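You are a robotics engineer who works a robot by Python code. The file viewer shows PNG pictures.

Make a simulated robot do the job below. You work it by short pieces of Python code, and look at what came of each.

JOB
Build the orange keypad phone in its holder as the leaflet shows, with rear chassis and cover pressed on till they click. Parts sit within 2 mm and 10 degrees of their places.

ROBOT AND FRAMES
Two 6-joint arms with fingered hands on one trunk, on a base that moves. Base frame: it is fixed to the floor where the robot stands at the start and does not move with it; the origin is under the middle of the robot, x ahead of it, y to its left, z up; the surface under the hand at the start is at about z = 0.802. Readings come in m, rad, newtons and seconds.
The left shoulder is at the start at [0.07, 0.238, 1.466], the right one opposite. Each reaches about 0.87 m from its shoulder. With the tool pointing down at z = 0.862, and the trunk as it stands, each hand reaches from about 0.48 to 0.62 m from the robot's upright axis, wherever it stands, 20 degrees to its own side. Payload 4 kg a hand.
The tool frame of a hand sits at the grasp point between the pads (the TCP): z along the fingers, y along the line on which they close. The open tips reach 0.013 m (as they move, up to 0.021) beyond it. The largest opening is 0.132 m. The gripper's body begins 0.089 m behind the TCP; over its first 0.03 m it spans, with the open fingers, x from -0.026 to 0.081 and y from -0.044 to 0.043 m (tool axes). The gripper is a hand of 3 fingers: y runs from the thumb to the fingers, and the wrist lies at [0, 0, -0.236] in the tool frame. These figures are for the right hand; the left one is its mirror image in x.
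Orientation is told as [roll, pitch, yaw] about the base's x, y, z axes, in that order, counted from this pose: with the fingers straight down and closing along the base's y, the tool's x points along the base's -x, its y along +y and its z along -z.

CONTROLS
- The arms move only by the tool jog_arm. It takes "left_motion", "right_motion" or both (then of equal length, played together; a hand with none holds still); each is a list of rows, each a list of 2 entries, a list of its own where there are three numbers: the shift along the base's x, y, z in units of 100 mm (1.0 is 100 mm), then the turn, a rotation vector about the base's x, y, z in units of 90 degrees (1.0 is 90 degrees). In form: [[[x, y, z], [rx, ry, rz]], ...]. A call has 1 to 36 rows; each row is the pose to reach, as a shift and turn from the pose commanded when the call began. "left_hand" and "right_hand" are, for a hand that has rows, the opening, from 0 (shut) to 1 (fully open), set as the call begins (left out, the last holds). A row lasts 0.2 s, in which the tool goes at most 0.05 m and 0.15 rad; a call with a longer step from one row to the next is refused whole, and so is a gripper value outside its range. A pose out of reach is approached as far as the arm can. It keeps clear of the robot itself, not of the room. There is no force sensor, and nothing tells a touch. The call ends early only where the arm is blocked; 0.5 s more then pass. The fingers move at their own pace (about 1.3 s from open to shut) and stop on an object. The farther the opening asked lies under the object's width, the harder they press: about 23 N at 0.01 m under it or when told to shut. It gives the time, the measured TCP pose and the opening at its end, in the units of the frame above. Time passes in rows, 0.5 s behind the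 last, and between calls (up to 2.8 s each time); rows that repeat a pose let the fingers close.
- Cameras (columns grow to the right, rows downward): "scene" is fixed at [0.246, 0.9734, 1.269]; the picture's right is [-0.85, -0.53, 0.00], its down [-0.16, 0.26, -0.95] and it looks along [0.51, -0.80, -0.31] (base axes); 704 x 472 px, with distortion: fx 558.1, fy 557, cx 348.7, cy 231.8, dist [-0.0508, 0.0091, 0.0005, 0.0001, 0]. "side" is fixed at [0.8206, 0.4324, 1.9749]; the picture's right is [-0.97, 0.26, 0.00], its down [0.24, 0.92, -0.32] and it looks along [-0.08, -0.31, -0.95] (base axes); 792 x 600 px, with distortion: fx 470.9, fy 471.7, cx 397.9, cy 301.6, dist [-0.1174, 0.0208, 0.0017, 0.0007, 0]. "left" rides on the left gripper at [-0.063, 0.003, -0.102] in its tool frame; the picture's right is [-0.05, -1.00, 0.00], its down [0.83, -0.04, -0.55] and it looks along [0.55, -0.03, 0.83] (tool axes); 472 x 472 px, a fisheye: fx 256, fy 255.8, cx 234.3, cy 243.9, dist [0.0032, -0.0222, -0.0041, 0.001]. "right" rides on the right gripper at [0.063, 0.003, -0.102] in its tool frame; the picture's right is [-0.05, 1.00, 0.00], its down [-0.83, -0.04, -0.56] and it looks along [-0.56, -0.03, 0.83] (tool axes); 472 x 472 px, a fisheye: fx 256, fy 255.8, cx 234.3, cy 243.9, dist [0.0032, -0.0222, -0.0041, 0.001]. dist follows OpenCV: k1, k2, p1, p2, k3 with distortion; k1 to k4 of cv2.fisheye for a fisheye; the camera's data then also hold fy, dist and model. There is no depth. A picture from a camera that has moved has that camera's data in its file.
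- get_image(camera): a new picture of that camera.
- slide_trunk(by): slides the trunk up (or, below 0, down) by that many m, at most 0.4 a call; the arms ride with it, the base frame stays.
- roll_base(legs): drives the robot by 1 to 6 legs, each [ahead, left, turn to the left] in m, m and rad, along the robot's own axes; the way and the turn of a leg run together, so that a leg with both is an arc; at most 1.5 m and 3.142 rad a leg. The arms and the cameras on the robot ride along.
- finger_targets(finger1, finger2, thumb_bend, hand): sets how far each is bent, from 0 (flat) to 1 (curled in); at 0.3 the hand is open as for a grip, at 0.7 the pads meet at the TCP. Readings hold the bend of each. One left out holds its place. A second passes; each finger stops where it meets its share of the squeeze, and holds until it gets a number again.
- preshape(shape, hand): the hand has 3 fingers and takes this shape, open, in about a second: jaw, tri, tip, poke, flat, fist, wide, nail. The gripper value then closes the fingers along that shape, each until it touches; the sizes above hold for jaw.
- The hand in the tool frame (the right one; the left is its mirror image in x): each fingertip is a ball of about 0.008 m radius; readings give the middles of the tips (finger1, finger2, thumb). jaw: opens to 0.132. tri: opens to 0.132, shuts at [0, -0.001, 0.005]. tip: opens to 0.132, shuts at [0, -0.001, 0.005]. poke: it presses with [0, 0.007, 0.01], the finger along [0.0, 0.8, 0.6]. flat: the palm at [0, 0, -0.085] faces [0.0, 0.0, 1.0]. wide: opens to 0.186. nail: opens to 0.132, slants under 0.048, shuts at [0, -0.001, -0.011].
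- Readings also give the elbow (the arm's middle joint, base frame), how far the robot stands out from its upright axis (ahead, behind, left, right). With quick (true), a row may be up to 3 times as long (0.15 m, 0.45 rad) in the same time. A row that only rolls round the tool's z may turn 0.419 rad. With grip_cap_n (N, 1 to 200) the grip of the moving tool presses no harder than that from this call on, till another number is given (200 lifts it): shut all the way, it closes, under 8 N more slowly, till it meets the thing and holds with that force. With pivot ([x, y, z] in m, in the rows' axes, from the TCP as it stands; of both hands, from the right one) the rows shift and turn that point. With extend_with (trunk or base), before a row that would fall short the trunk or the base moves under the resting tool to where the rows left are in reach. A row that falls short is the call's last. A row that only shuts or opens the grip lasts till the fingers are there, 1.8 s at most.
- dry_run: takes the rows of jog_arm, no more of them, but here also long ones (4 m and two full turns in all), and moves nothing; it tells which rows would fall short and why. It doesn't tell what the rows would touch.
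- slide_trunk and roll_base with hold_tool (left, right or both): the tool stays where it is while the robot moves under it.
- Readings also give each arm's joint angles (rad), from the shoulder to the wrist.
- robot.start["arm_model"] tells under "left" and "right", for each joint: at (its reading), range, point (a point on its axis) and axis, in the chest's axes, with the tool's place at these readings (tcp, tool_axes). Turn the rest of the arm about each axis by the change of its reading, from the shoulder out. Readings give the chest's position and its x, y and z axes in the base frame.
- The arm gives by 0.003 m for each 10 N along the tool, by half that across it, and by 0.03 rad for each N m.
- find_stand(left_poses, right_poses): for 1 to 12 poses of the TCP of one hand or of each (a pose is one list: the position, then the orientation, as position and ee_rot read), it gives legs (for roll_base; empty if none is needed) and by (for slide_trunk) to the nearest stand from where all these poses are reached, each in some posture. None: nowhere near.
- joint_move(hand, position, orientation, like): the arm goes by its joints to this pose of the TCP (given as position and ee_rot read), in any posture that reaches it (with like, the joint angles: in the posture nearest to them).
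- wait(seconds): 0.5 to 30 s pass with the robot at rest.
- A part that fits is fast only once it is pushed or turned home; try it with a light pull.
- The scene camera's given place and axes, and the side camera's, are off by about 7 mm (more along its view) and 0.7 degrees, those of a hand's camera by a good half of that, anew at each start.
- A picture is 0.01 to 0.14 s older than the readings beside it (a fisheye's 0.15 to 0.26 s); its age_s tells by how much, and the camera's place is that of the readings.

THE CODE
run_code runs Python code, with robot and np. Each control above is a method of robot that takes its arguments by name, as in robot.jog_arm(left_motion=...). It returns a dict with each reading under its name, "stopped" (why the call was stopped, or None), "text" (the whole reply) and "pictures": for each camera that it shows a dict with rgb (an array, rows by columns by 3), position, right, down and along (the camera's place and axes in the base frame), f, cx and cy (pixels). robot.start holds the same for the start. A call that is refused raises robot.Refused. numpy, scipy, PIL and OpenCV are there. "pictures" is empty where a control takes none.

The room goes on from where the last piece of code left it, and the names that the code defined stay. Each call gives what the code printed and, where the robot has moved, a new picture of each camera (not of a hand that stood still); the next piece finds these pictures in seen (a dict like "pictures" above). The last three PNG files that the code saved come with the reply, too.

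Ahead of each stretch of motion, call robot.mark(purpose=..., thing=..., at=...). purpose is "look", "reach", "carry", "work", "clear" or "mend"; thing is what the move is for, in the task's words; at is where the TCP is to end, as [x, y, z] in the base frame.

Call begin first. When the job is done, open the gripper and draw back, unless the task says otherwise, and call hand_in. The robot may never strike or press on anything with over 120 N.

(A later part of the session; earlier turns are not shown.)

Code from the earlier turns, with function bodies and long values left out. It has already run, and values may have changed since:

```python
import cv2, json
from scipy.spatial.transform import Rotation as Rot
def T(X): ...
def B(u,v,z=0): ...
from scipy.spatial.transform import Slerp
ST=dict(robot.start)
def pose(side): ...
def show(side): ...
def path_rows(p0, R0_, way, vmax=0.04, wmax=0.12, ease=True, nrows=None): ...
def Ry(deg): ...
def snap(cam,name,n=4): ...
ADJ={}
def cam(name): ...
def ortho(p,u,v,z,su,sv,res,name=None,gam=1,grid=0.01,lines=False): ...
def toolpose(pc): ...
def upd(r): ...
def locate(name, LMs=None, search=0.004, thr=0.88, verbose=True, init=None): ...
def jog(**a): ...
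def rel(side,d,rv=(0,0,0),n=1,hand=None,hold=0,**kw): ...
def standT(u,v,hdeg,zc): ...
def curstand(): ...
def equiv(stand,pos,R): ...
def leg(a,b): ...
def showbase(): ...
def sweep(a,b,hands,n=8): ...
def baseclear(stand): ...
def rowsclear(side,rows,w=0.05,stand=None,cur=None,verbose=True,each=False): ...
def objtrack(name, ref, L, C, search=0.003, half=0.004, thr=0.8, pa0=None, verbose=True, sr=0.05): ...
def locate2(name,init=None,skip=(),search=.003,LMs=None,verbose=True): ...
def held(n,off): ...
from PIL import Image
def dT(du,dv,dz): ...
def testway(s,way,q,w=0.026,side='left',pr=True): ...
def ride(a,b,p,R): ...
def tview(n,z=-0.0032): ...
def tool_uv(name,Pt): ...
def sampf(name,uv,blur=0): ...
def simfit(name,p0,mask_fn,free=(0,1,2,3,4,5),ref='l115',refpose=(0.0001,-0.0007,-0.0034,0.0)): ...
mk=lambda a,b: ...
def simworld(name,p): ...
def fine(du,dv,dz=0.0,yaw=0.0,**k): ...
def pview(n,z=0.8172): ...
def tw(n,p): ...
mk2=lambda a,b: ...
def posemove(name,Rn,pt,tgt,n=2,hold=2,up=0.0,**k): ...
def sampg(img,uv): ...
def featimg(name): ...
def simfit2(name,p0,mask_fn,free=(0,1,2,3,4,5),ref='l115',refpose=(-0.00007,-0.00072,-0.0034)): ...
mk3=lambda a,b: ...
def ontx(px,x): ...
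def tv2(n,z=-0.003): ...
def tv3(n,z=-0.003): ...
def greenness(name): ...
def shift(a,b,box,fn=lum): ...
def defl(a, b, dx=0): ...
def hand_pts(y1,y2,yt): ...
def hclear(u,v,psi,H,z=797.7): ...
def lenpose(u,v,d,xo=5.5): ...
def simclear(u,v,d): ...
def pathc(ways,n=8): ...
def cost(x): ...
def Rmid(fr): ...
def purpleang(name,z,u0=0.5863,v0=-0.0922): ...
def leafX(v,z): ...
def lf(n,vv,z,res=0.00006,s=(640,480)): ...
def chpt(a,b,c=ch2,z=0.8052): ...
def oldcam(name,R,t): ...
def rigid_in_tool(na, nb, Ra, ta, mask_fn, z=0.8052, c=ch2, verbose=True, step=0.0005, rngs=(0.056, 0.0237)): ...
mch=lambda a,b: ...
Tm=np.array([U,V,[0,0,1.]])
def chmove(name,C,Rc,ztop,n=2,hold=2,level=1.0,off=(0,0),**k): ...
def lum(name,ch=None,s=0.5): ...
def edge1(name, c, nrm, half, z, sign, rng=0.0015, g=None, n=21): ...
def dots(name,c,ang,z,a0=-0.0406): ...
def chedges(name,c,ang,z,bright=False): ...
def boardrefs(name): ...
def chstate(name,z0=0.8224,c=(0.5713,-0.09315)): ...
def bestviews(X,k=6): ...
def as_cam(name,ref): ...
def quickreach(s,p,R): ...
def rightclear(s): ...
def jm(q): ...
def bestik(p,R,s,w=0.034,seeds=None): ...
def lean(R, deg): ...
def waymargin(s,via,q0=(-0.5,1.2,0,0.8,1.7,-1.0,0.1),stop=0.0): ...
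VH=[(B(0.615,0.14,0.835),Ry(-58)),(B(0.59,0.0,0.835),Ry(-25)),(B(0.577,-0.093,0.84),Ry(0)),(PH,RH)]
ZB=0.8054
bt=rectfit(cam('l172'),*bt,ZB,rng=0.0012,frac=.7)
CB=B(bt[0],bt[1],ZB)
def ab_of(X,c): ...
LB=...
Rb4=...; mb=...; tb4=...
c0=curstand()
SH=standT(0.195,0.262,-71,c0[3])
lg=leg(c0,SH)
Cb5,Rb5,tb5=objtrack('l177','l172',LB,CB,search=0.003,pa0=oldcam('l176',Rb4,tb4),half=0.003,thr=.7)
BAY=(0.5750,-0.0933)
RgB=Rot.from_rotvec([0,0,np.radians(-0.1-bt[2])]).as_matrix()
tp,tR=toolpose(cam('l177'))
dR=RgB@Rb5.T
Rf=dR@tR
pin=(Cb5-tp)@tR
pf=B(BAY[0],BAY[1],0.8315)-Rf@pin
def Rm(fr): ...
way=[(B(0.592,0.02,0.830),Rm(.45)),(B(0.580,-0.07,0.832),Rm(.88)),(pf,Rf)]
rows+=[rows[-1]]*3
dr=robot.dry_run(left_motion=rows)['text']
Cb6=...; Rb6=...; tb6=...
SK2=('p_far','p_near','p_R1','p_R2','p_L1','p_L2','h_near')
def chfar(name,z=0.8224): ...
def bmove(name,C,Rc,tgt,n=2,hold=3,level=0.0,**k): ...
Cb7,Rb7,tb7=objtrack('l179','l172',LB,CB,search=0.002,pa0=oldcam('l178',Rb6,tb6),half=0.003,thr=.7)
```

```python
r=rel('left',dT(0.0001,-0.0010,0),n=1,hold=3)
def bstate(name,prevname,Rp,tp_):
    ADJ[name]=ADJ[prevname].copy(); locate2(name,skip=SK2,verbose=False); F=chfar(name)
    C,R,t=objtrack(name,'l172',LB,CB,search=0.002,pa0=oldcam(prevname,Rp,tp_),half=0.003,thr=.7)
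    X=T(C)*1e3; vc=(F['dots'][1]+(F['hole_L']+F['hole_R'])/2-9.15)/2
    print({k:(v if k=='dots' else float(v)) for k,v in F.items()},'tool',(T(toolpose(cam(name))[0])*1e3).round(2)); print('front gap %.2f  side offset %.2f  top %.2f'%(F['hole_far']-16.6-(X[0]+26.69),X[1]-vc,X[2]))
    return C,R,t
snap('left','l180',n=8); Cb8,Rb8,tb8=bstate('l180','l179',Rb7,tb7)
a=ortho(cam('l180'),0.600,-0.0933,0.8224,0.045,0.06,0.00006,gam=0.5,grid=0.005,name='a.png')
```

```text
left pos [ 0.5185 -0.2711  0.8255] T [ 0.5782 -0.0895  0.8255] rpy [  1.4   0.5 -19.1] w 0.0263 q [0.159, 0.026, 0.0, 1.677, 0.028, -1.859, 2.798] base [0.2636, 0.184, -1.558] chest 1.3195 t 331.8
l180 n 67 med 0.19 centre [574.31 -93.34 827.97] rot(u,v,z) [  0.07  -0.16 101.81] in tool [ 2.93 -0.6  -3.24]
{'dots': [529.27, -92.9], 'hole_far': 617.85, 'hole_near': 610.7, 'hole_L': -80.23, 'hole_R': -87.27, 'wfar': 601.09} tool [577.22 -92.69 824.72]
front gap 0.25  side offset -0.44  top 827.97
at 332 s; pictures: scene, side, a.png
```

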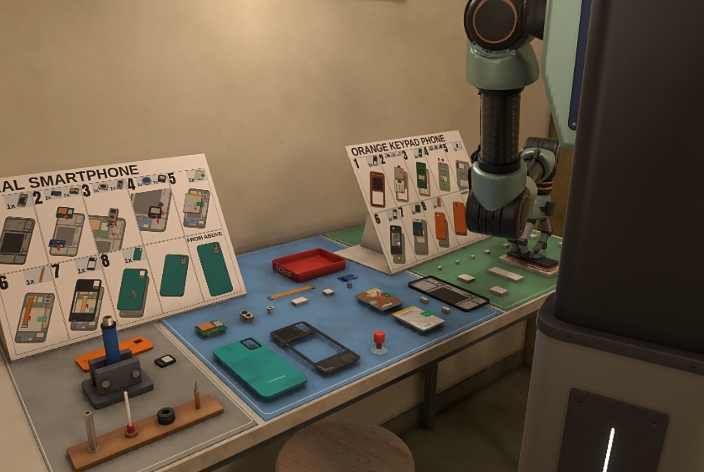

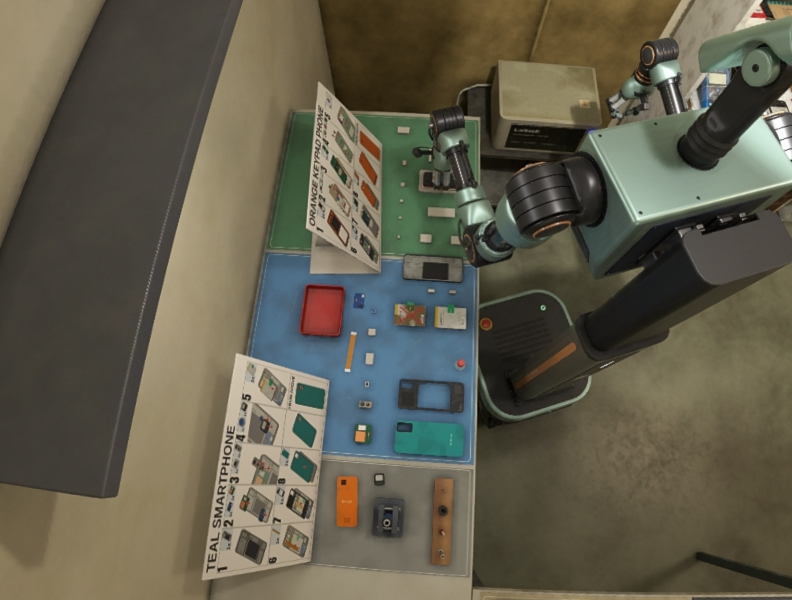

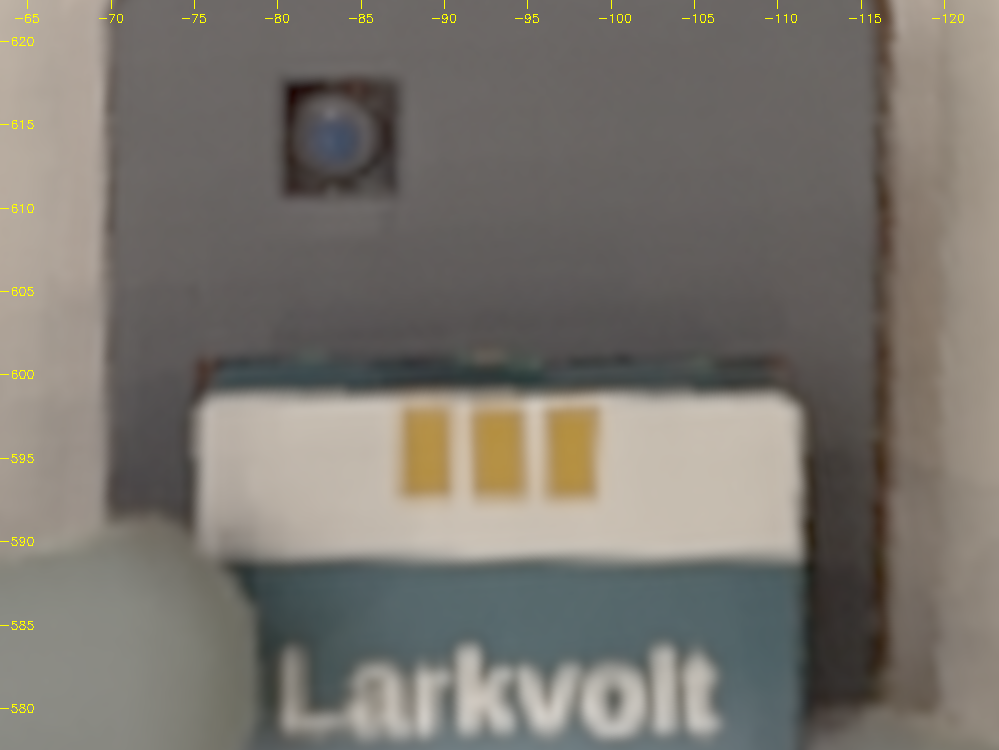

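```python
rows=[[(dT(-0.0001,0.0004,z)/0.1).tolist(),[0,0,0]] for z in (0,-0.0012,-0.0025,-0.0025,-0.0025,-0.0025)]
r=jog(left_motion=rows); show('left')
snap('left','l181',n=8); Cb9,Rb9,tb9=bstate('l181','l180',Rb8,tb8)
a=ortho(cam('l181'),0.580,-0.0933,0.8224,0.085,0.06,0.00009,gam=0.5,grid=0.005,name='a.png')
```

```text
left pos [ 0.5174 -0.2705  0.824 ] T [ 0.577  -0.0893  0.824 ] rpy [  1.4   0.5 -19. ] w 0.0261 q [0.155, 0.026, 0.0, 1.679, 0.028, -1.857, 2.798] base [0.2636, 0.184, -1.558] chest 1.3195 t 333.1
l181 n 68 med 0.24 centre [573.89 -92.75 827.07] rot(u,v,z) [  0.4   -0.18 101.89] in tool [ 2.99 -0.86 -3.07]
{'dots': [529.12, -92.88], 'hole_far': 617.82, 'hole_near': 610.71, 'hole_L': -80.27, 'hole_R': -87.38, 'wfar': 600.87} tool [576.86 -91.85 823.99]
front gap 0.64  side offset 0.18  top 827.07
at 333 s; pictures: scene, side, a.png
```

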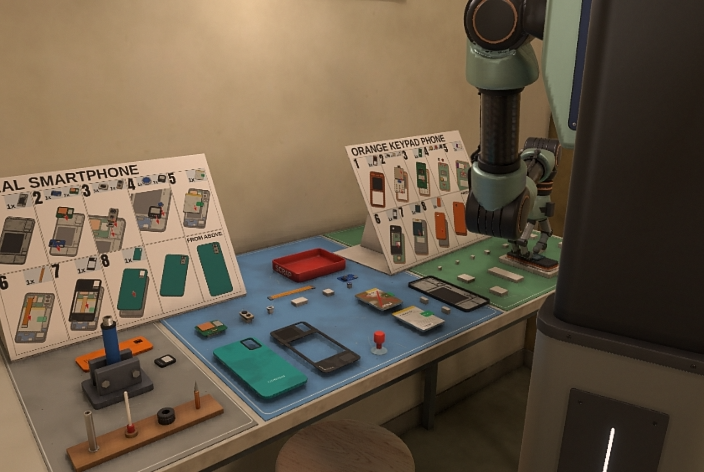

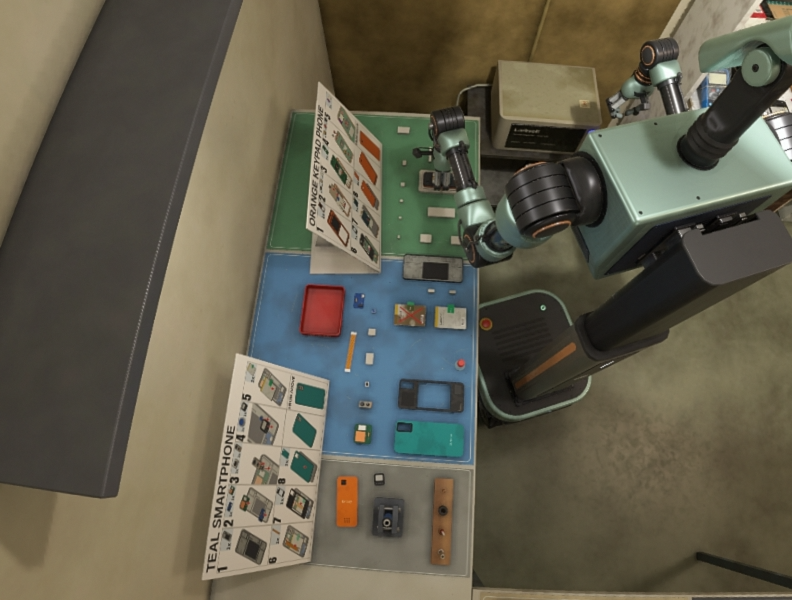

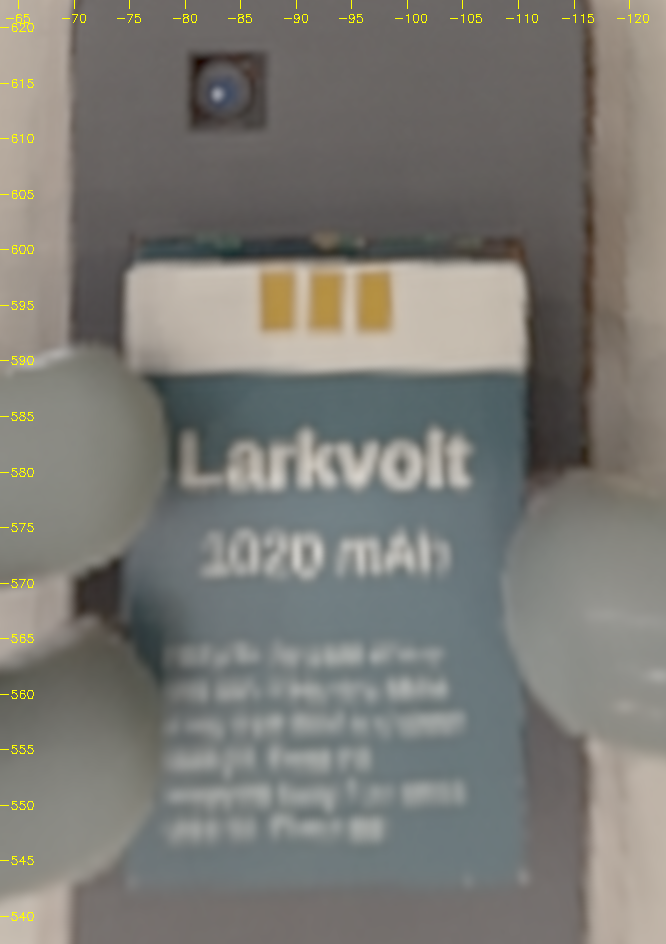

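```python
rows=[[(dT(0.0003,-0.0001,z)/0.1).tolist(),[0,0,0]] for z in (0,-0.001,-0.002,-0.002,-0.002,-0.002)]
r=jog(left_motion=rows); show('left')
snap('left','l182',n=8); Cb10,Rb10,tb10=bstate('l182','l181',Rb9,tb9)
a=ortho(cam('l182'),0.580,-0.0933,0.8224,0.085,0.06,0.00009,gam=0.5,grid=0.005,name='a.png')
```

```text
left pos [ 0.5177 -0.2707  0.8232] T [ 0.5773 -0.0894  0.8232] rpy [  1.3   0.5 -19.1] w 0.0224 q [0.155, 0.03, 0.0, 1.676, 0.031, -1.852, 2.798] base [0.2636, 0.184, -1.558] chest 1.3224 t 334.4
l182 n 57 med 0.18 centre [574.26 -92.29 825.7 ] rot(u,v,z) [ -0.34   0.65 102.02] in tool [ 3.54  0.19 -3.04]
{'dots': [528.58, -92.57], 'hole_far': 617.6, 'hole_near': 610.89, 'hole_L': -79.94, 'hole_R': -87.01, 'wfar': 601.02} tool [577.79 -92.45 822.64]
front gap 0.05  side offset 0.31  top 825.70
at 334 s; pictures: scene, left, side, a.png
```

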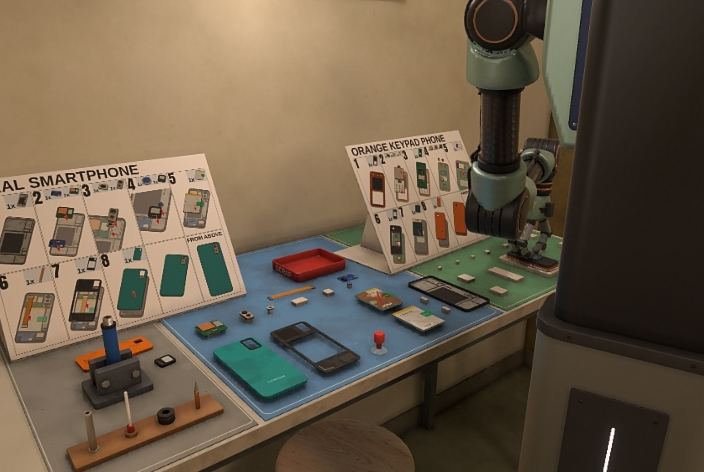

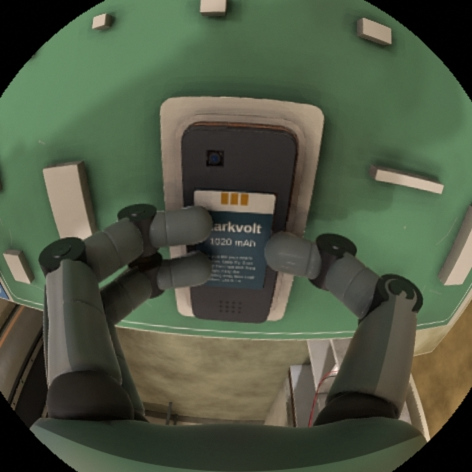

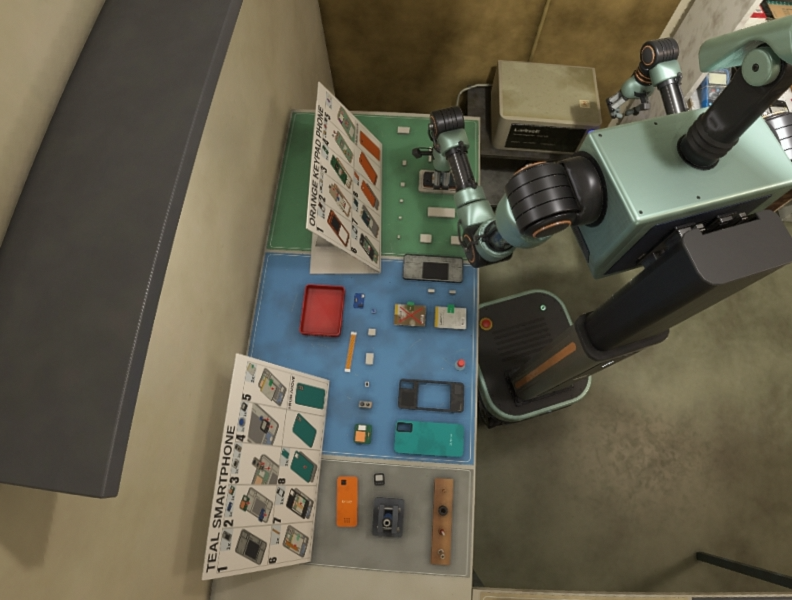

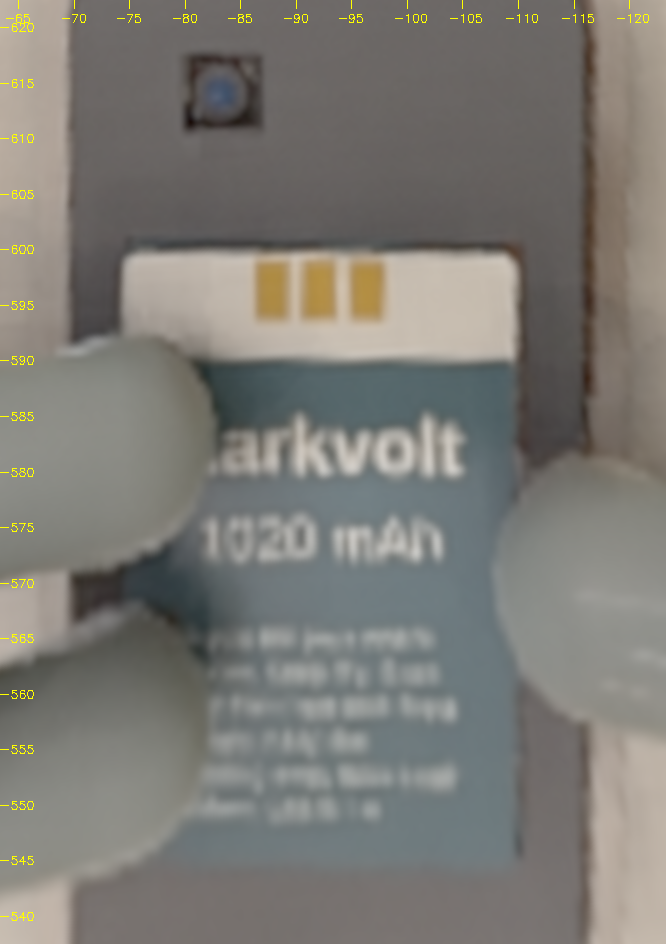

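```python
robot.mark(purpose='clear',thing='battery',at=B(0.577,-0.0933,0.84).tolist())
r=rel('left',[0,0,0],n=1,hand=0.30,hold=3)
snap('left','l183',n=8); ADJ['l183']=ADJ['l182'].copy(); locate2('l183',skip=SK2); print(chfar('l183'))
Cb11,Rb11,tb11=objtrack('l183','l172',LB,CB,search=0.004,pa0=oldcam('l182',Rb10,tb10),half=0.003,thr=.7)
a=ortho(cam('l183'),0.575,-0.0933,0.8224,0.125,0.07,0.00012,gam=0.5,grid=0.005,name='a.png')
```

```text
left pos [ 0.5177 -0.2706  0.8221] T [ 0.5773 -0.0893  0.8221] rpy [  1.4   0.5 -19.1] w 0.0394 q [0.154, 0.031, 0.0, 1.676, 0.031, -1.852, 2.798] base [0.2636, 0.184, -1.558] chest 1.3224 t 336.0
h_far -0.01  h_L1 0.05  h_L2 -0.01  h_R1 0.06  h_R2 -0.08  
 l183 pts 19 adj [ 0.0016  0.0004  0.0023 -0.0028 -0.0005 -0.0034] tool T [578.06 -91.13 822.37] rp [1.25 0.5 ] psi -0.53
{'dots': [529.08, -93.26], 'hole_far': np.float64(617.65), 'hole_near': np.float64(610.45), 'hole_L': np.float64(-80.46), 'hole_R': np.float64(-87.54), 'wfar': np.float64(602.03)}
l183 n 70 med 0.13 centre [574.17 -93.43 822.29] rot(u,v,z) [ -0.22  -0.05 102.21] in tool [ 3.86 -2.33  0.06]
at 336 s; pictures: scene, left, side, a.png
```

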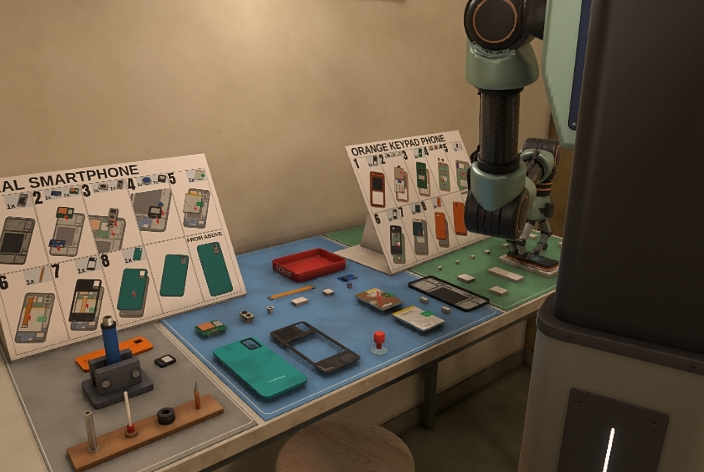

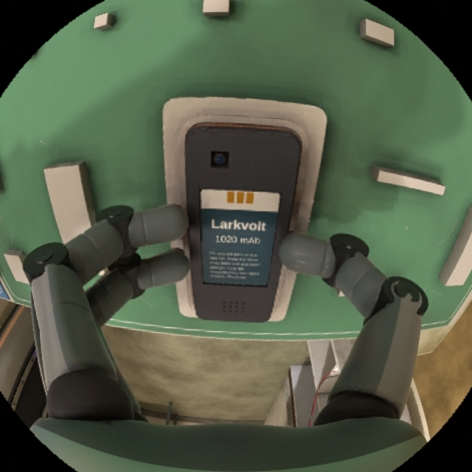

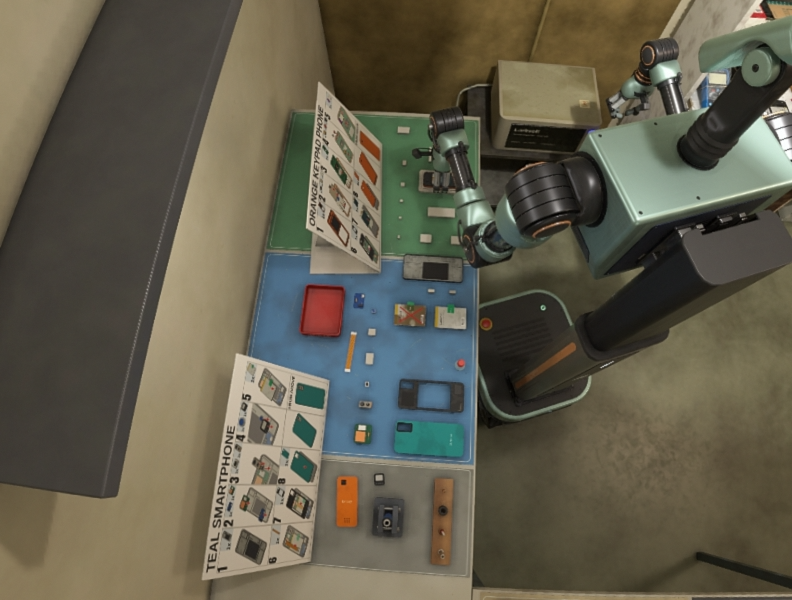

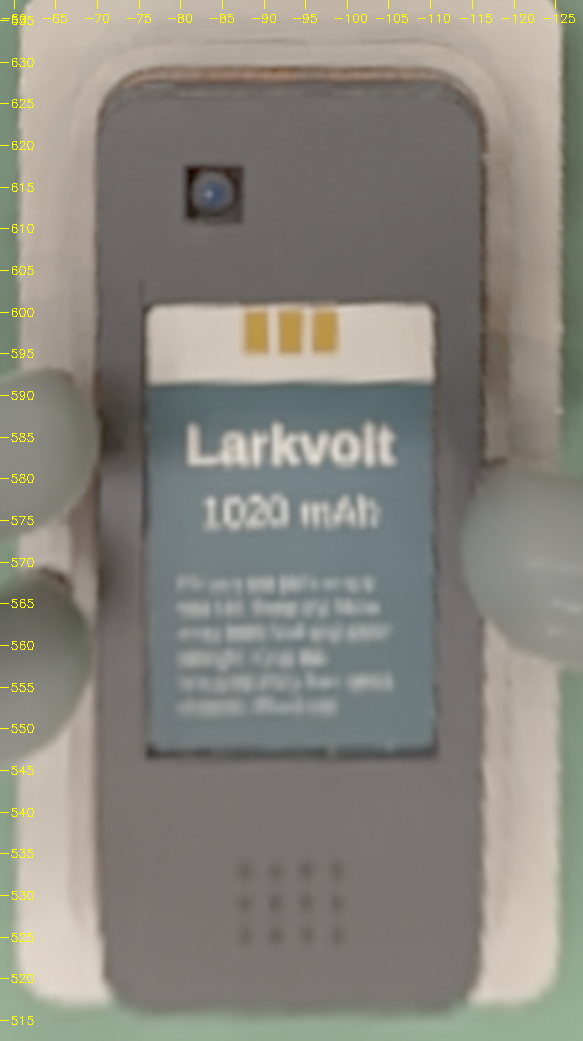

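```python
c0=curstand(); showbase()
RCv=Ry(-84.5)
VC=[(B(0.763,0.770,0.7985),RCv),(B(0.763,0.76,0.84),RCv),(B(0.745,0.66,0.83),Ry(-75)),(B(0.69,0.54,0.825),Ry(-55)),(B(0.615,0.41,0.825),Ry(-30))]
for u in (0.155,0.17,0.185):
  for v in (0.24,0.26,0.28):
    for h in (-36,-32,-28):
        s=standT(u,v,h,c0[3]); ms,Q=waymargin(s,VC,(-0.3,1.1,0,0.8,1.5,-1.0,0.1),stop=-1); print(u,v,h,baseclear(s)[1],ms,Q[0].round(2),Q[-1].round(2))
Image.fromarray(cv2.resize(seen['scene']['rgb'][290:430,40:220],None,fx=6,fy=6,interpolation=cv2.INTER_LANCZOS4)).save('a.png')
```

```text
stand T [0.1902 0.2591] heading rel -70.47 chest 1.3224 stopped None t 336.0
0.155 0.24 -36 0.075 [0.29, 0.48, -0.13, -0.21, 0.43] [-0.2   1.13  0.    0.54  1.52 -1.09 -0.34] [-0.64  1.08  0.    2.08  0.85 -1.23  2.15]
0.155 0.24 -32 0.07 [0.3, 0.59, 0.45, 0.29, 0.46] [-0.01  1.08  0.    0.55  1.3  -1.15 -0.31] [-0.46  0.84  0.    2.05  0.74 -1.46  1.96]
0.155 0.24 -28 0.069 [0.28, 0.58, 0.83, 0.73, 0.39] [ 0.18  1.01  0.    0.53  1.1  -1.2  -0.32] [-0.32  0.65  0.    2.02  0.61 -1.62  1.8 ]
0.155 0.26 -36 0.067 [0.46, 0.32, -0.13, -0.15, 0.43] [-0.34  1.16  0.    0.71  1.58 -1.05 -0.21] [-0.54  0.93  0.    2.09  0.78 -1.38  2.09]
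0.155 0.26 -32 0.065 [0.46, 0.7, 0.49, 0.52, 0.45] [-0.13  1.1   0.    0.71  1.35 -1.13 -0.19] [-0.39  0.72  0.    2.05  0.66 -1.56  1.92]
0.155 0.26 -28 0.067 [0.44, 0.68, 0.82, 0.71, 0.32] [ 0.07  1.02  0.    0.69  1.14 -1.21 -0.2 ] [-0.27  0.55  0.    2.02  0.53 -1.69  1.76]
0.155 0.28 -36 0.061 [0.58, -0.02, -0.13, -0.08, 0.43] [-0.43  1.19  0.    0.83  1.61 -1.01 -0.11] [-0.46  0.8   0.    2.08  0.7  -1.5   2.03]
0.155 0.28 -32 0.062 [0.58, 0.66, 0.55, 0.63, 0.37] [-0.21  1.12  0.    0.83  1.37 -1.12 -0.09] [-0.33  0.61  0.    2.05  0.57 -1.64  1.87]
0.155 0.28 -28 0.067 [0.56, 0.77, 0.79, 0.63, 0.26] [ 0.    1.03  0.    0.81  1.16 -1.21 -0.1 ] [-0.23  0.45  0.    2.01  0.44 -1.74  1.72]
0.17 0.24 -36 0.062 [0.44, 0.11, -0.2, -0.26, 0.39] [-0.41  1.18  0.    0.69  1.67 -1.02 -0.27] [-0.69  1.1   0.    2.12  0.83 -1.21  2.2 ]
0.17 0.24 -32 0.056 [0.44, 0.58, -0.06, -0.07, 0.42] [-0.21  1.13  0.    0.69  1.44 -1.1  -0.24] [-0.5   0.85  0.    2.1   0.73 -1.45  2.  ]
0.17 0.24 -28 0.054 [0.43, 0.68, 0.69, 0.64, 0.4] [ 0.    1.05  0.    0.68  1.22 -1.18 -0.23] [-0.37  0.65  0.    2.06  0.61 -1.61  1.83]
0.17 0.26 -36 0.053 [0.57, -0.05, -0.21, -0.2, 0.39] [-0.52  1.22  0.    0.82  1.72 -0.96 -0.17] [-0.58  0.93  0.    2.13  0.76 -1.37  2.12]
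0.17 0.26 -32 0.05 [0.57, 0.48, -0.05, 0.22, 0.42] [-0.3   1.15  0.    0.82  1.47 -1.07 -0.13] [-0.43  0.72  0.    2.1   0.64 -1.55  1.94]
0.17 0.26 -28 0.052 [0.56, 0.77, 0.72, 0.72, 0.33] [-0.08  1.07  0.    0.81  1.24 -1.17 -0.13] [-0.32  0.54  0.    2.06  0.52 -1.68  1.78]
0.17 0.28 -36 0.047 [0.55, -0.1, -0.2, -0.13, 0.39] [-0.6   1.25  0.    0.93  1.74 -0.92 -0.07] [-0.5   0.79  0.    2.12  0.68 -1.49  2.06]
0.17 0.28 -32 0.047 [0.68, 0.4, -0.03, 0.54, 0.37] [-0.36  1.17  0.    0.93  1.47 -1.05 -0.04] [-0.37  0.6   0.    2.09  0.56 -1.64  1.89]
0.17 0.28 -28 0.052 [0.66, 0.82, 0.76, 0.67, 0.27] [-0.13  1.07  0.    0.91  1.24 -1.17 -0.04] [-0.27  0.44  0.    2.05  0.43 -1.74  1.74]
0.185 0.24 -36 0.05 [0.55, -0.08, -0.28, -0.32, 0.35] [-0.6   1.23  0.    0.8   1.81 -0.93 -0.24] [-0.73  1.11  0.    2.16  0.8  -1.19  2.24]
0.185 0.24 -32 0.043 [0.56, 0.26, -0.14, -0.13, 0.38] [-0.38  1.17  0.    0.81  1.56 -1.03 -0.19] [-0.55  0.86  0.    2.14  0.71 -1.43  2.03]
0.185 0.24 -28 0.04 [0.55, 0.72, 0.52, 0.54, 0.41] [-0.16  1.1   0.    0.8   1.33 -1.14 -0.17] [-0.41  0.66  0.    2.1   0.59 -1.6   1.85]
0.185 0.26 -36 0.039 [0.45, -0.13, -0.28, -0.25, 0.35] [-0.7   1.27  0.    0.91  1.86 -0.87 -0.15] [-0.63  0.93  0.    2.16  0.73 -1.36  2.15]
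0.185 0.26 -32 0.035 [0.67, -0.04, -0.13, -0.06, 0.38] [-0.45  1.2   0.    0.92  1.58 -1.   -0.09] [-0.48  0.72  0.    2.13  0.63 -1.54  1.97]
0.185 0.26 -28 0.037 [0.66, 0.67, 0.57, 0.64, 0.33] [-0.22  1.11  0.    0.91  1.34 -1.12 -0.08] [-0.36  0.54  0.    2.1   0.5  -1.68  1.8 ]
0.185 0.28 -36 0.032 [0.37, -0.17, -0.27, -0.17, 0.35] [-0.78  1.32  0.    1.01  1.88 -0.81 -0.06] [-0.54  0.78  0.    2.16  0.65 -1.49  2.08]
0.185 0.28 -32 0.032 [0.65, -0.07, -0.11, 0.42, 0.37] [-0.51  1.23  0.    1.01  1.58 -0.97  0.  ] [-0.41  0.59  0.    2.13  0.54 -1.63  1.91]
0.185 0.28 -28 0.037 [0.75, 0.64, 0.63, 0.67, 0.27] [-0.26  1.12  0.    1.    1.33 -1.11  0.01] [-0.31  0.43  0.    2.09  0.41 -1.74  1.75]
at 336 s; pictures: a.png
```

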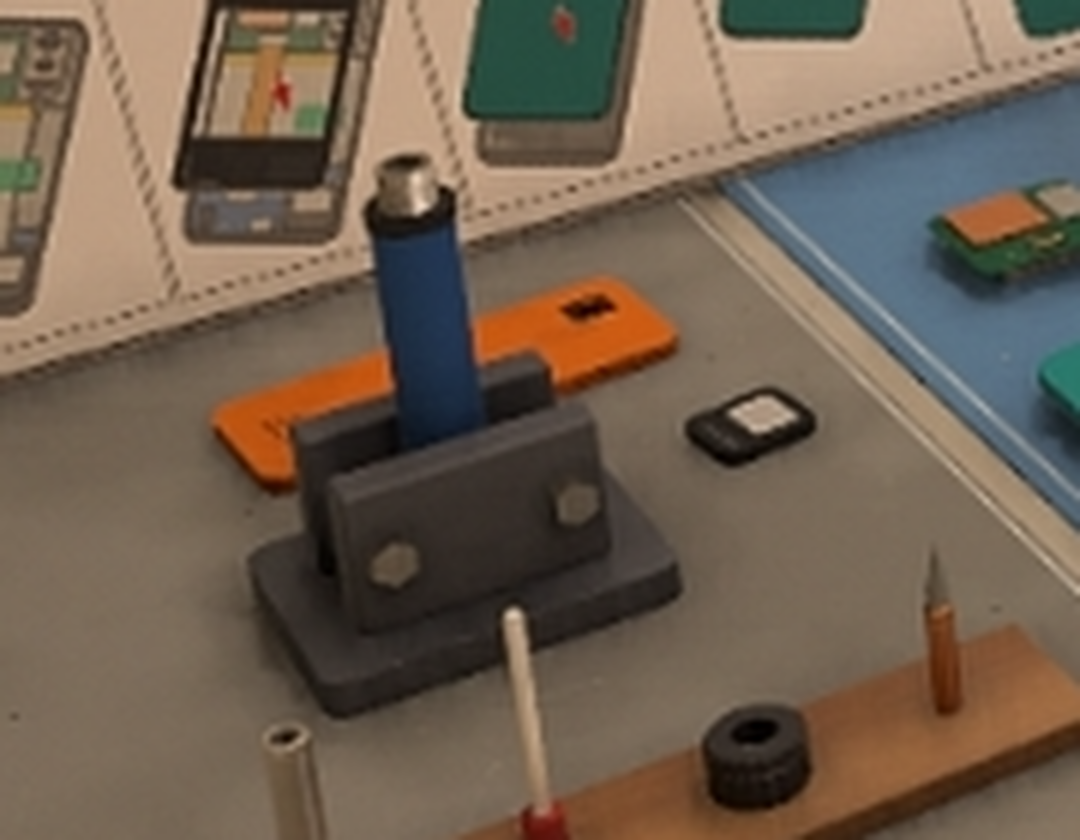

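```python
SC=standT(0.162,0.255,-30,c0[3]); pv=B(0.61,0.40,0.855); Rv=Ry(-25)
pe,Re=equiv(SC,pv,Rv); print('equiv',T(pe))
cur=pose('left')
way=[(cur[0]+[0,0,0.016],Ry(-1)),(B(0.59,-0.05,0.85),Ry(-18)),(pe,Re)]
rows1=path_rows(cur[0],cur[1],way,vmax=0.03,wmax=0.135)
print([np.round(np.array(q[0])*100,1).tolist() for q in rows1[:3]])
o=rowsclear('left',rows1,0.047)
lg=leg(c0,SC); print(lg); sweep(c0,SC,{'left':(pe,Re,0.047),'right':pose('right')+(0.013,)},n=8)
wayC=[(pv,Rv),(B(0.69,0.54,0.85),Ry(-50)),(B(0.745,0.66,0.845),Ry(-72)),(B(0.765,0.755,0.83),RCv),(B(0.763,0.770,0.7985),RCv)]
_=testway(SC,wayC,np.array([-0.3,0.6,0,2.0,0.6,-1.6,1.8]),w=0.047)
print(robot.dry_run(left_motion=rows1)['text'][:60])
```

```text
equiv [0.6252 0.0787 0.855 ]
[[0.0, 0.0, 15.7], [6.5, 8.6, 23.3], [19.8, 26.4, 27.1]]
left 11 rows; min clear (d,sphere,row) {} ikerr 0.0 q6 min -1.92 q2 0.03 0.69 elbow min 1.71 q7 2.01 2.79
[-0.015201311789685843, -0.0248638572999202, 0.7062793250267673]
0.0 stool 0.078 [('l', [0.625, 0.079, 0.855], 0.071, 'orange', 3), ('r', [0.053, -0.309, 0.894], 0.521, 'rwall', 12)]
0.14 stool 0.071 [('l', [0.637, 0.124, 0.855], 0.059, 'orange', 3), ('r', [0.106, -0.319, 0.894], 0.511, 'rwall', 12)]
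0.29 stool 0.066 [('l', [0.644, 0.17, 0.855], 0.051, 'orange', 3), ('r', [0.161, -0.324, 0.893], 0.506, 'rwall', 12)]
0.43 stool 0.068 [('l', [0.647, 0.217, 0.855], 0.061, 'orange', 3), ('r', [0.216, -0.324, 0.894], 0.507, 'rwall', 12)]
0.57 stool 0.078 [('l', [0.645, 0.264, 0.855], 0.094, 'orange', 13), ('r', [0.27, -0.317, 0.894], 0.455, 'orange_back', 6)]
0.71 stool 0.065 [('l', [0.638, 0.31, 0.855], 0.113, 'orange', 13), ('r', [0.324, -0.306, 0.894], 0.403, 'orange_back', 6)]
0.86 stool 0.058 [('l', [0.626, 0.356, 0.855], 0.131, 'suction', 1), ('r', [0.376, -0.289, 0.894], 0.352, 'orange_back', 3)]
1.0 stool 0.059 [('l', [0.61, 0.4, 0.855], 0.099, 'suction', 1), ('r', [0.426, -0.267, 0.894], 0.304, 'orange_back', 3)]
[0.61  0.4   0.855] {} [-0.35  0.69  0.    2.15  0.65 -1.68  2.01] 0.0 elbow [0.39 0.63 1.08]
[0.69 0.54 0.85] {} [-0.76  1.57  0.    1.82  1.34 -0.84  1.56] 0.0011 elbow [0.52 0.69 1.3 ]
[0.745 0.66  0.845] {'teal': (0.047, 3)} [-0.73  1.51  0.    1.4   1.66 -0.85  0.61] 0.0 elbow [0.51 0.7  1.29]
[0.765 0.755 0.83 ] {'teal': (0.023, 3), 'vise': (0.014, 5)} [-0.28  1.2   0.    0.94  1.44 -1.13 -0.04] 0.0 elbow [0.49 0.69 1.2 ]
[0.763 0.77  0.798] {'teal': (0.009, 3), 'vise': (0.008, 8)} [-0.08  1.08  0.    0.73  1.29 -1.15 -0.18] 0.0 elbow [0.5  0.66 1.17]
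every row is in reach
left fingertips at the last pose, as n
at 336 s; pictures: scene, side
```

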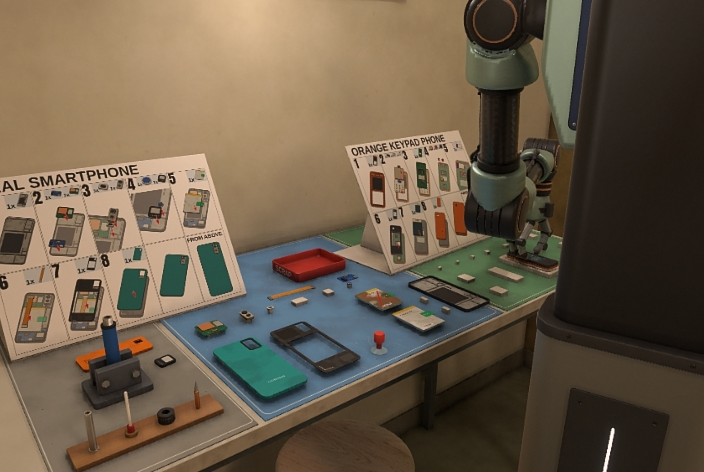

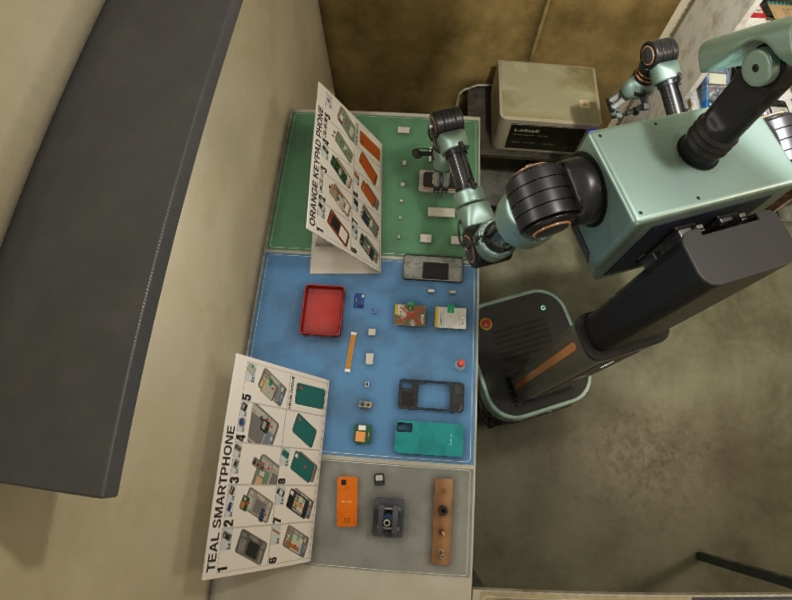

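```python
SC=standT(0.162,0.255,-27,c0[3]); pv=B(0.61,0.42,0.848); Rv=Ry(-25)
wayC=[(pv,Rv),(B(0.665,0.475,0.843),Ry(-38)),(B(0.715,0.545,0.838),Ry(-52)),(B(0.752,0.66,0.835),Ry(-72)),(B(0.765,0.755,0.825),RCv),(B(0.763,0.770,0.7985),RCv)]
o=testway(SC,wayC,np.array([-0.3,0.6,0,2.0,0.6,-1.6,1.8]),w=0.047); print(baseclear(SC))
ok=max(x[1][1] for x in o)<1.42 and max(x[2] for x in o)<1e-4
pe,Re=equiv(SC,pv,Rv); print('equiv',T(pe))
way=[(cur[0]+[0,0,0.014],Ry(-1)),(B(0.59,-0.05,0.845),Ry(-18)),(pe,Re)]
rows1=path_rows(cur[0],cur[1],way,vmax=0.03,wmax=0.135); o=rowsclear('left',rows1,0.047)
lg=leg(c0,SC); sweep(c0,SC,{'left':(pe,Re,0.047),'right':pose('right')+(0.013,)},n=8)
if ok:
    r=jog(left_motion=rows1); show('left'); print(r['stopped'])
    robot.mark(purpose='reach',thing='cover',at=B(0.763,0.770,0.7985).tolist())
    r=upd(robot.roll_base(legs=[leg(curstand(),SC)])); showbase(); show('left')
    snap('left','l184',n=6); ADJ['l184']=ADJ['l176'].copy(); locate('l184',search=0.012)
```

```text
[0.61  0.42  0.848] {} [-0.31  0.65  0.    2.1   0.61 -1.69  1.92] 0.0 elbow [0.37 0.63 1.07]
[0.665 0.475 0.843] {} [-0.29  0.87  0.    1.91  0.83 -1.52  1.64] 0.0 elbow [0.42 0.67 1.12]
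[0.715 0.545 0.838] {} [-0.26  1.02  0.    1.68  1.   -1.37  1.23] 0.0 elbow [0.44 0.69 1.15]
[0.752 0.66  0.835] {'teal': (0.036, 3)} [-0.26  1.15  0.    1.32  1.22 -1.22  0.54] 0.0 elbow [0.46 0.7  1.19]
[0.765 0.755 0.825] {'teal': (0.02, 3), 'vise': (0.012, 8)} [-0.07  1.1   0.    0.9   1.23 -1.23 -0.06] 0.0 elbow [0.48 0.68 1.18]
[0.763 0.77  0.798] {'teal': (0.009, 3), 'vise': (0.008, 8)} [ 0.07  1.02  0.    0.71  1.14 -1.21 -0.19] 0.0 elbow [0.49 0.66 1.16]
('stool', 0.061)
equiv [0.6289 0.0707 0.848 ]
left 11 rows; min clear (d,sphere,row) {} ikerr 0.0 q6 min -1.9 q2 0.03 0.65 elbow min 1.71 q7 1.92 2.78
0.0 stool 0.078 [('l', [0.629, 0.071, 0.848], 0.064, 'orange', 3), ('r', [0.053, -0.309, 0.894], 0.521, 'rwall', 12)]
0.14 stool 0.07 [('l', [0.643, 0.12, 0.848], 0.05, 'orange', 3), ('r', [0.111, -0.32, 0.893], 0.51, 'rwall', 12)]
0.29 stool 0.065 [('l', [0.651, 0.17, 0.848], 0.041, 'orange', 3), ('r', [0.17, -0.324, 0.894], 0.506, 'rwall', 12)]
0.43 stool 0.069 [('l', [0.654, 0.222, 0.848], 0.054, 'orange', 3), ('r', [0.229, -0.322, 0.894], 0.495, 'orange_back', 6)]
0.57 stool 0.073 [('l', [0.651, 0.273, 0.848], 0.087, 'orange', 13), ('r', [0.287, -0.314, 0.894], 0.438, 'orange_back', 6)]
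0.71 stool 0.06 [('l', [0.643, 0.323, 0.848], 0.113, 'orange', 13), ('r', [0.345, -0.299, 0.894], 0.383, 'orange_back', 3)]
0.86 stool 0.055 [('l', [0.629, 0.372, 0.848], 0.126, 'suction', 1), ('r', [0.4, -0.279, 0.894], 0.329, 'orange_back', 3)]
1.0 stool 0.061 [('l', [0.61, 0.42, 0.848], 0.096, 'suction', 1), ('r', [0.453, -0.252, 0.894], 0.279, 'orange_back', 3)]
left pos [ 0.6176 -0.1383  0.8496] T [0.6292 0.0681 0.8496] rpy [  0.3   0.  -87.3] w 0.0396 q [-0.314, 0.654, 0.0, 2.124, 0.621, -1.702, 1.936] base [0.2636, 0.184, -1.558] chest 1.321 t 338.6
None
stand T [0.1634 0.2557] heading rel -26.29 chest 1.3197 stopped None t 341.1
left pos [0.7164 0.2027 0.8499] T [0.6129 0.4228 0.8499] rpy [  0.1   0.  -42.9] w 0.0396 q [-0.314, 0.653, 0.0, 2.122, 0.62, -1.703, 1.937] base [0.2371, 0.1894, -0.787] chest 1.3197 t 341.1
l184 n 40 med 0.35 adj [ 0.0002  0.0004  0.0033 -0.0039 -0.0008 -0.0022] tool T [0.6101 0.4227 0.8484] rpy [  0.09  -0.09 -43.  ]
at 341 s; pictures: scene, right, left, side
```

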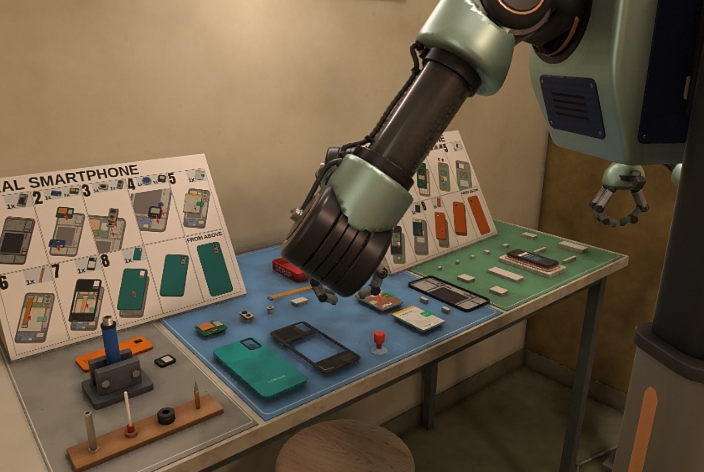

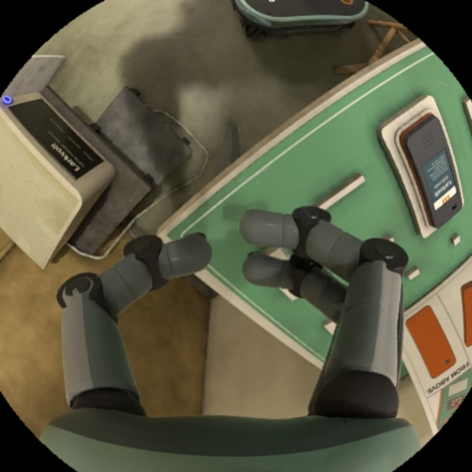

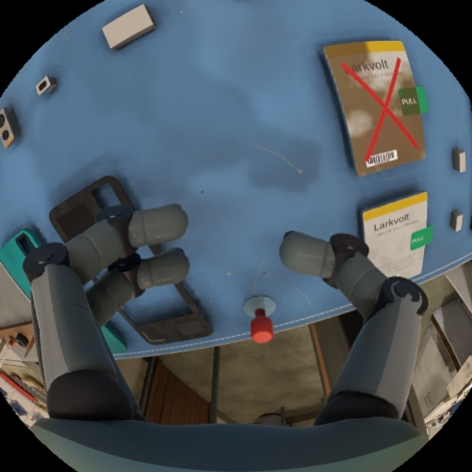

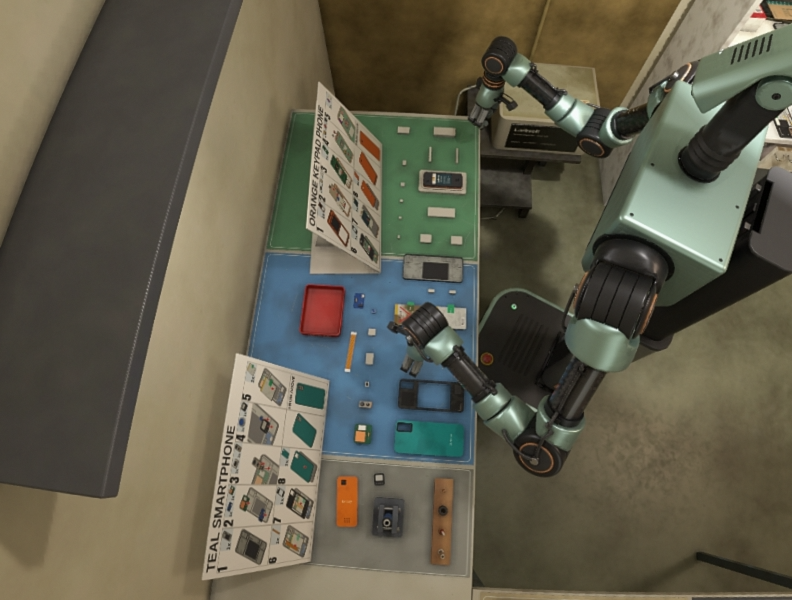

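```python
snap('right','r184',n=8)
tp,tR=toolpose(cam('l184'))
way=[(B(0.665,0.475,0.843),Ry(-38)),(B(0.715,0.545,0.838),Ry(-52)),(B(0.752,0.66,0.835),Ry(-72)),(B(0.766,0.745,0.828),RCv)]
rows=path_rows(tp,tR,way,vmax=0.036,wmax=0.12); rows+=[rows[-1]]*3
o=rowsclear('left',rows,0.047,cur=(tp,tR))
dr=robot.dry_run(left_motion=rows)['text']; print(dr[:60])
if 'every row is in reach' in dr:
    r=jog(left_motion=rows,left_hand=0.356); show('left'); print(r['stopped'])
    print({k:ST[k] for k in ST if 'left' in k and ('tip' in k or 'bend' in k)})
    snap('left','l185',n=8); ADJ['l185']=ADJ['l184'].copy(); print(locate('l185',search=0.008))
    a=ortho(cam('l185'),0.760,0.780,0.8046,0.18,0.16,0.00018,gam=0.7,name='a.png')
```

```text
left 15 rows; min clear (d,sphere,row) {'teal': (0.021, 3, 11), 'vise': (0.021, 8, 11)} ikerr 0.0 q6 min -1.67 q2 0.69 1.14 elbow min 0.97 q7 -0.01 1.86
every row is in reach
left fingertips at the last pose, as n
left pos [0.9662 0.4592 0.8268] T [0.7667 0.7461 0.8268] rpy [   0.     0.  -103.2] w 0.0481 q [-0.105, 1.114, 0.0, 0.979, 1.241, -1.23, -0.003] base [0.2371, 0.1894, -0.787] chest 1.3214 t 344.4
None
{'left_bend': [0.59, 0.59, 0.42], 'left_fingertips': [[-0.0123, 0.0307, -0.0109], [0.0117, 0.0311, -0.0109], [-0.0008, -0.0328, -0.012]]}
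few landmarks 0
None
at 344 s; pictures: scene, left, side, a.png
```

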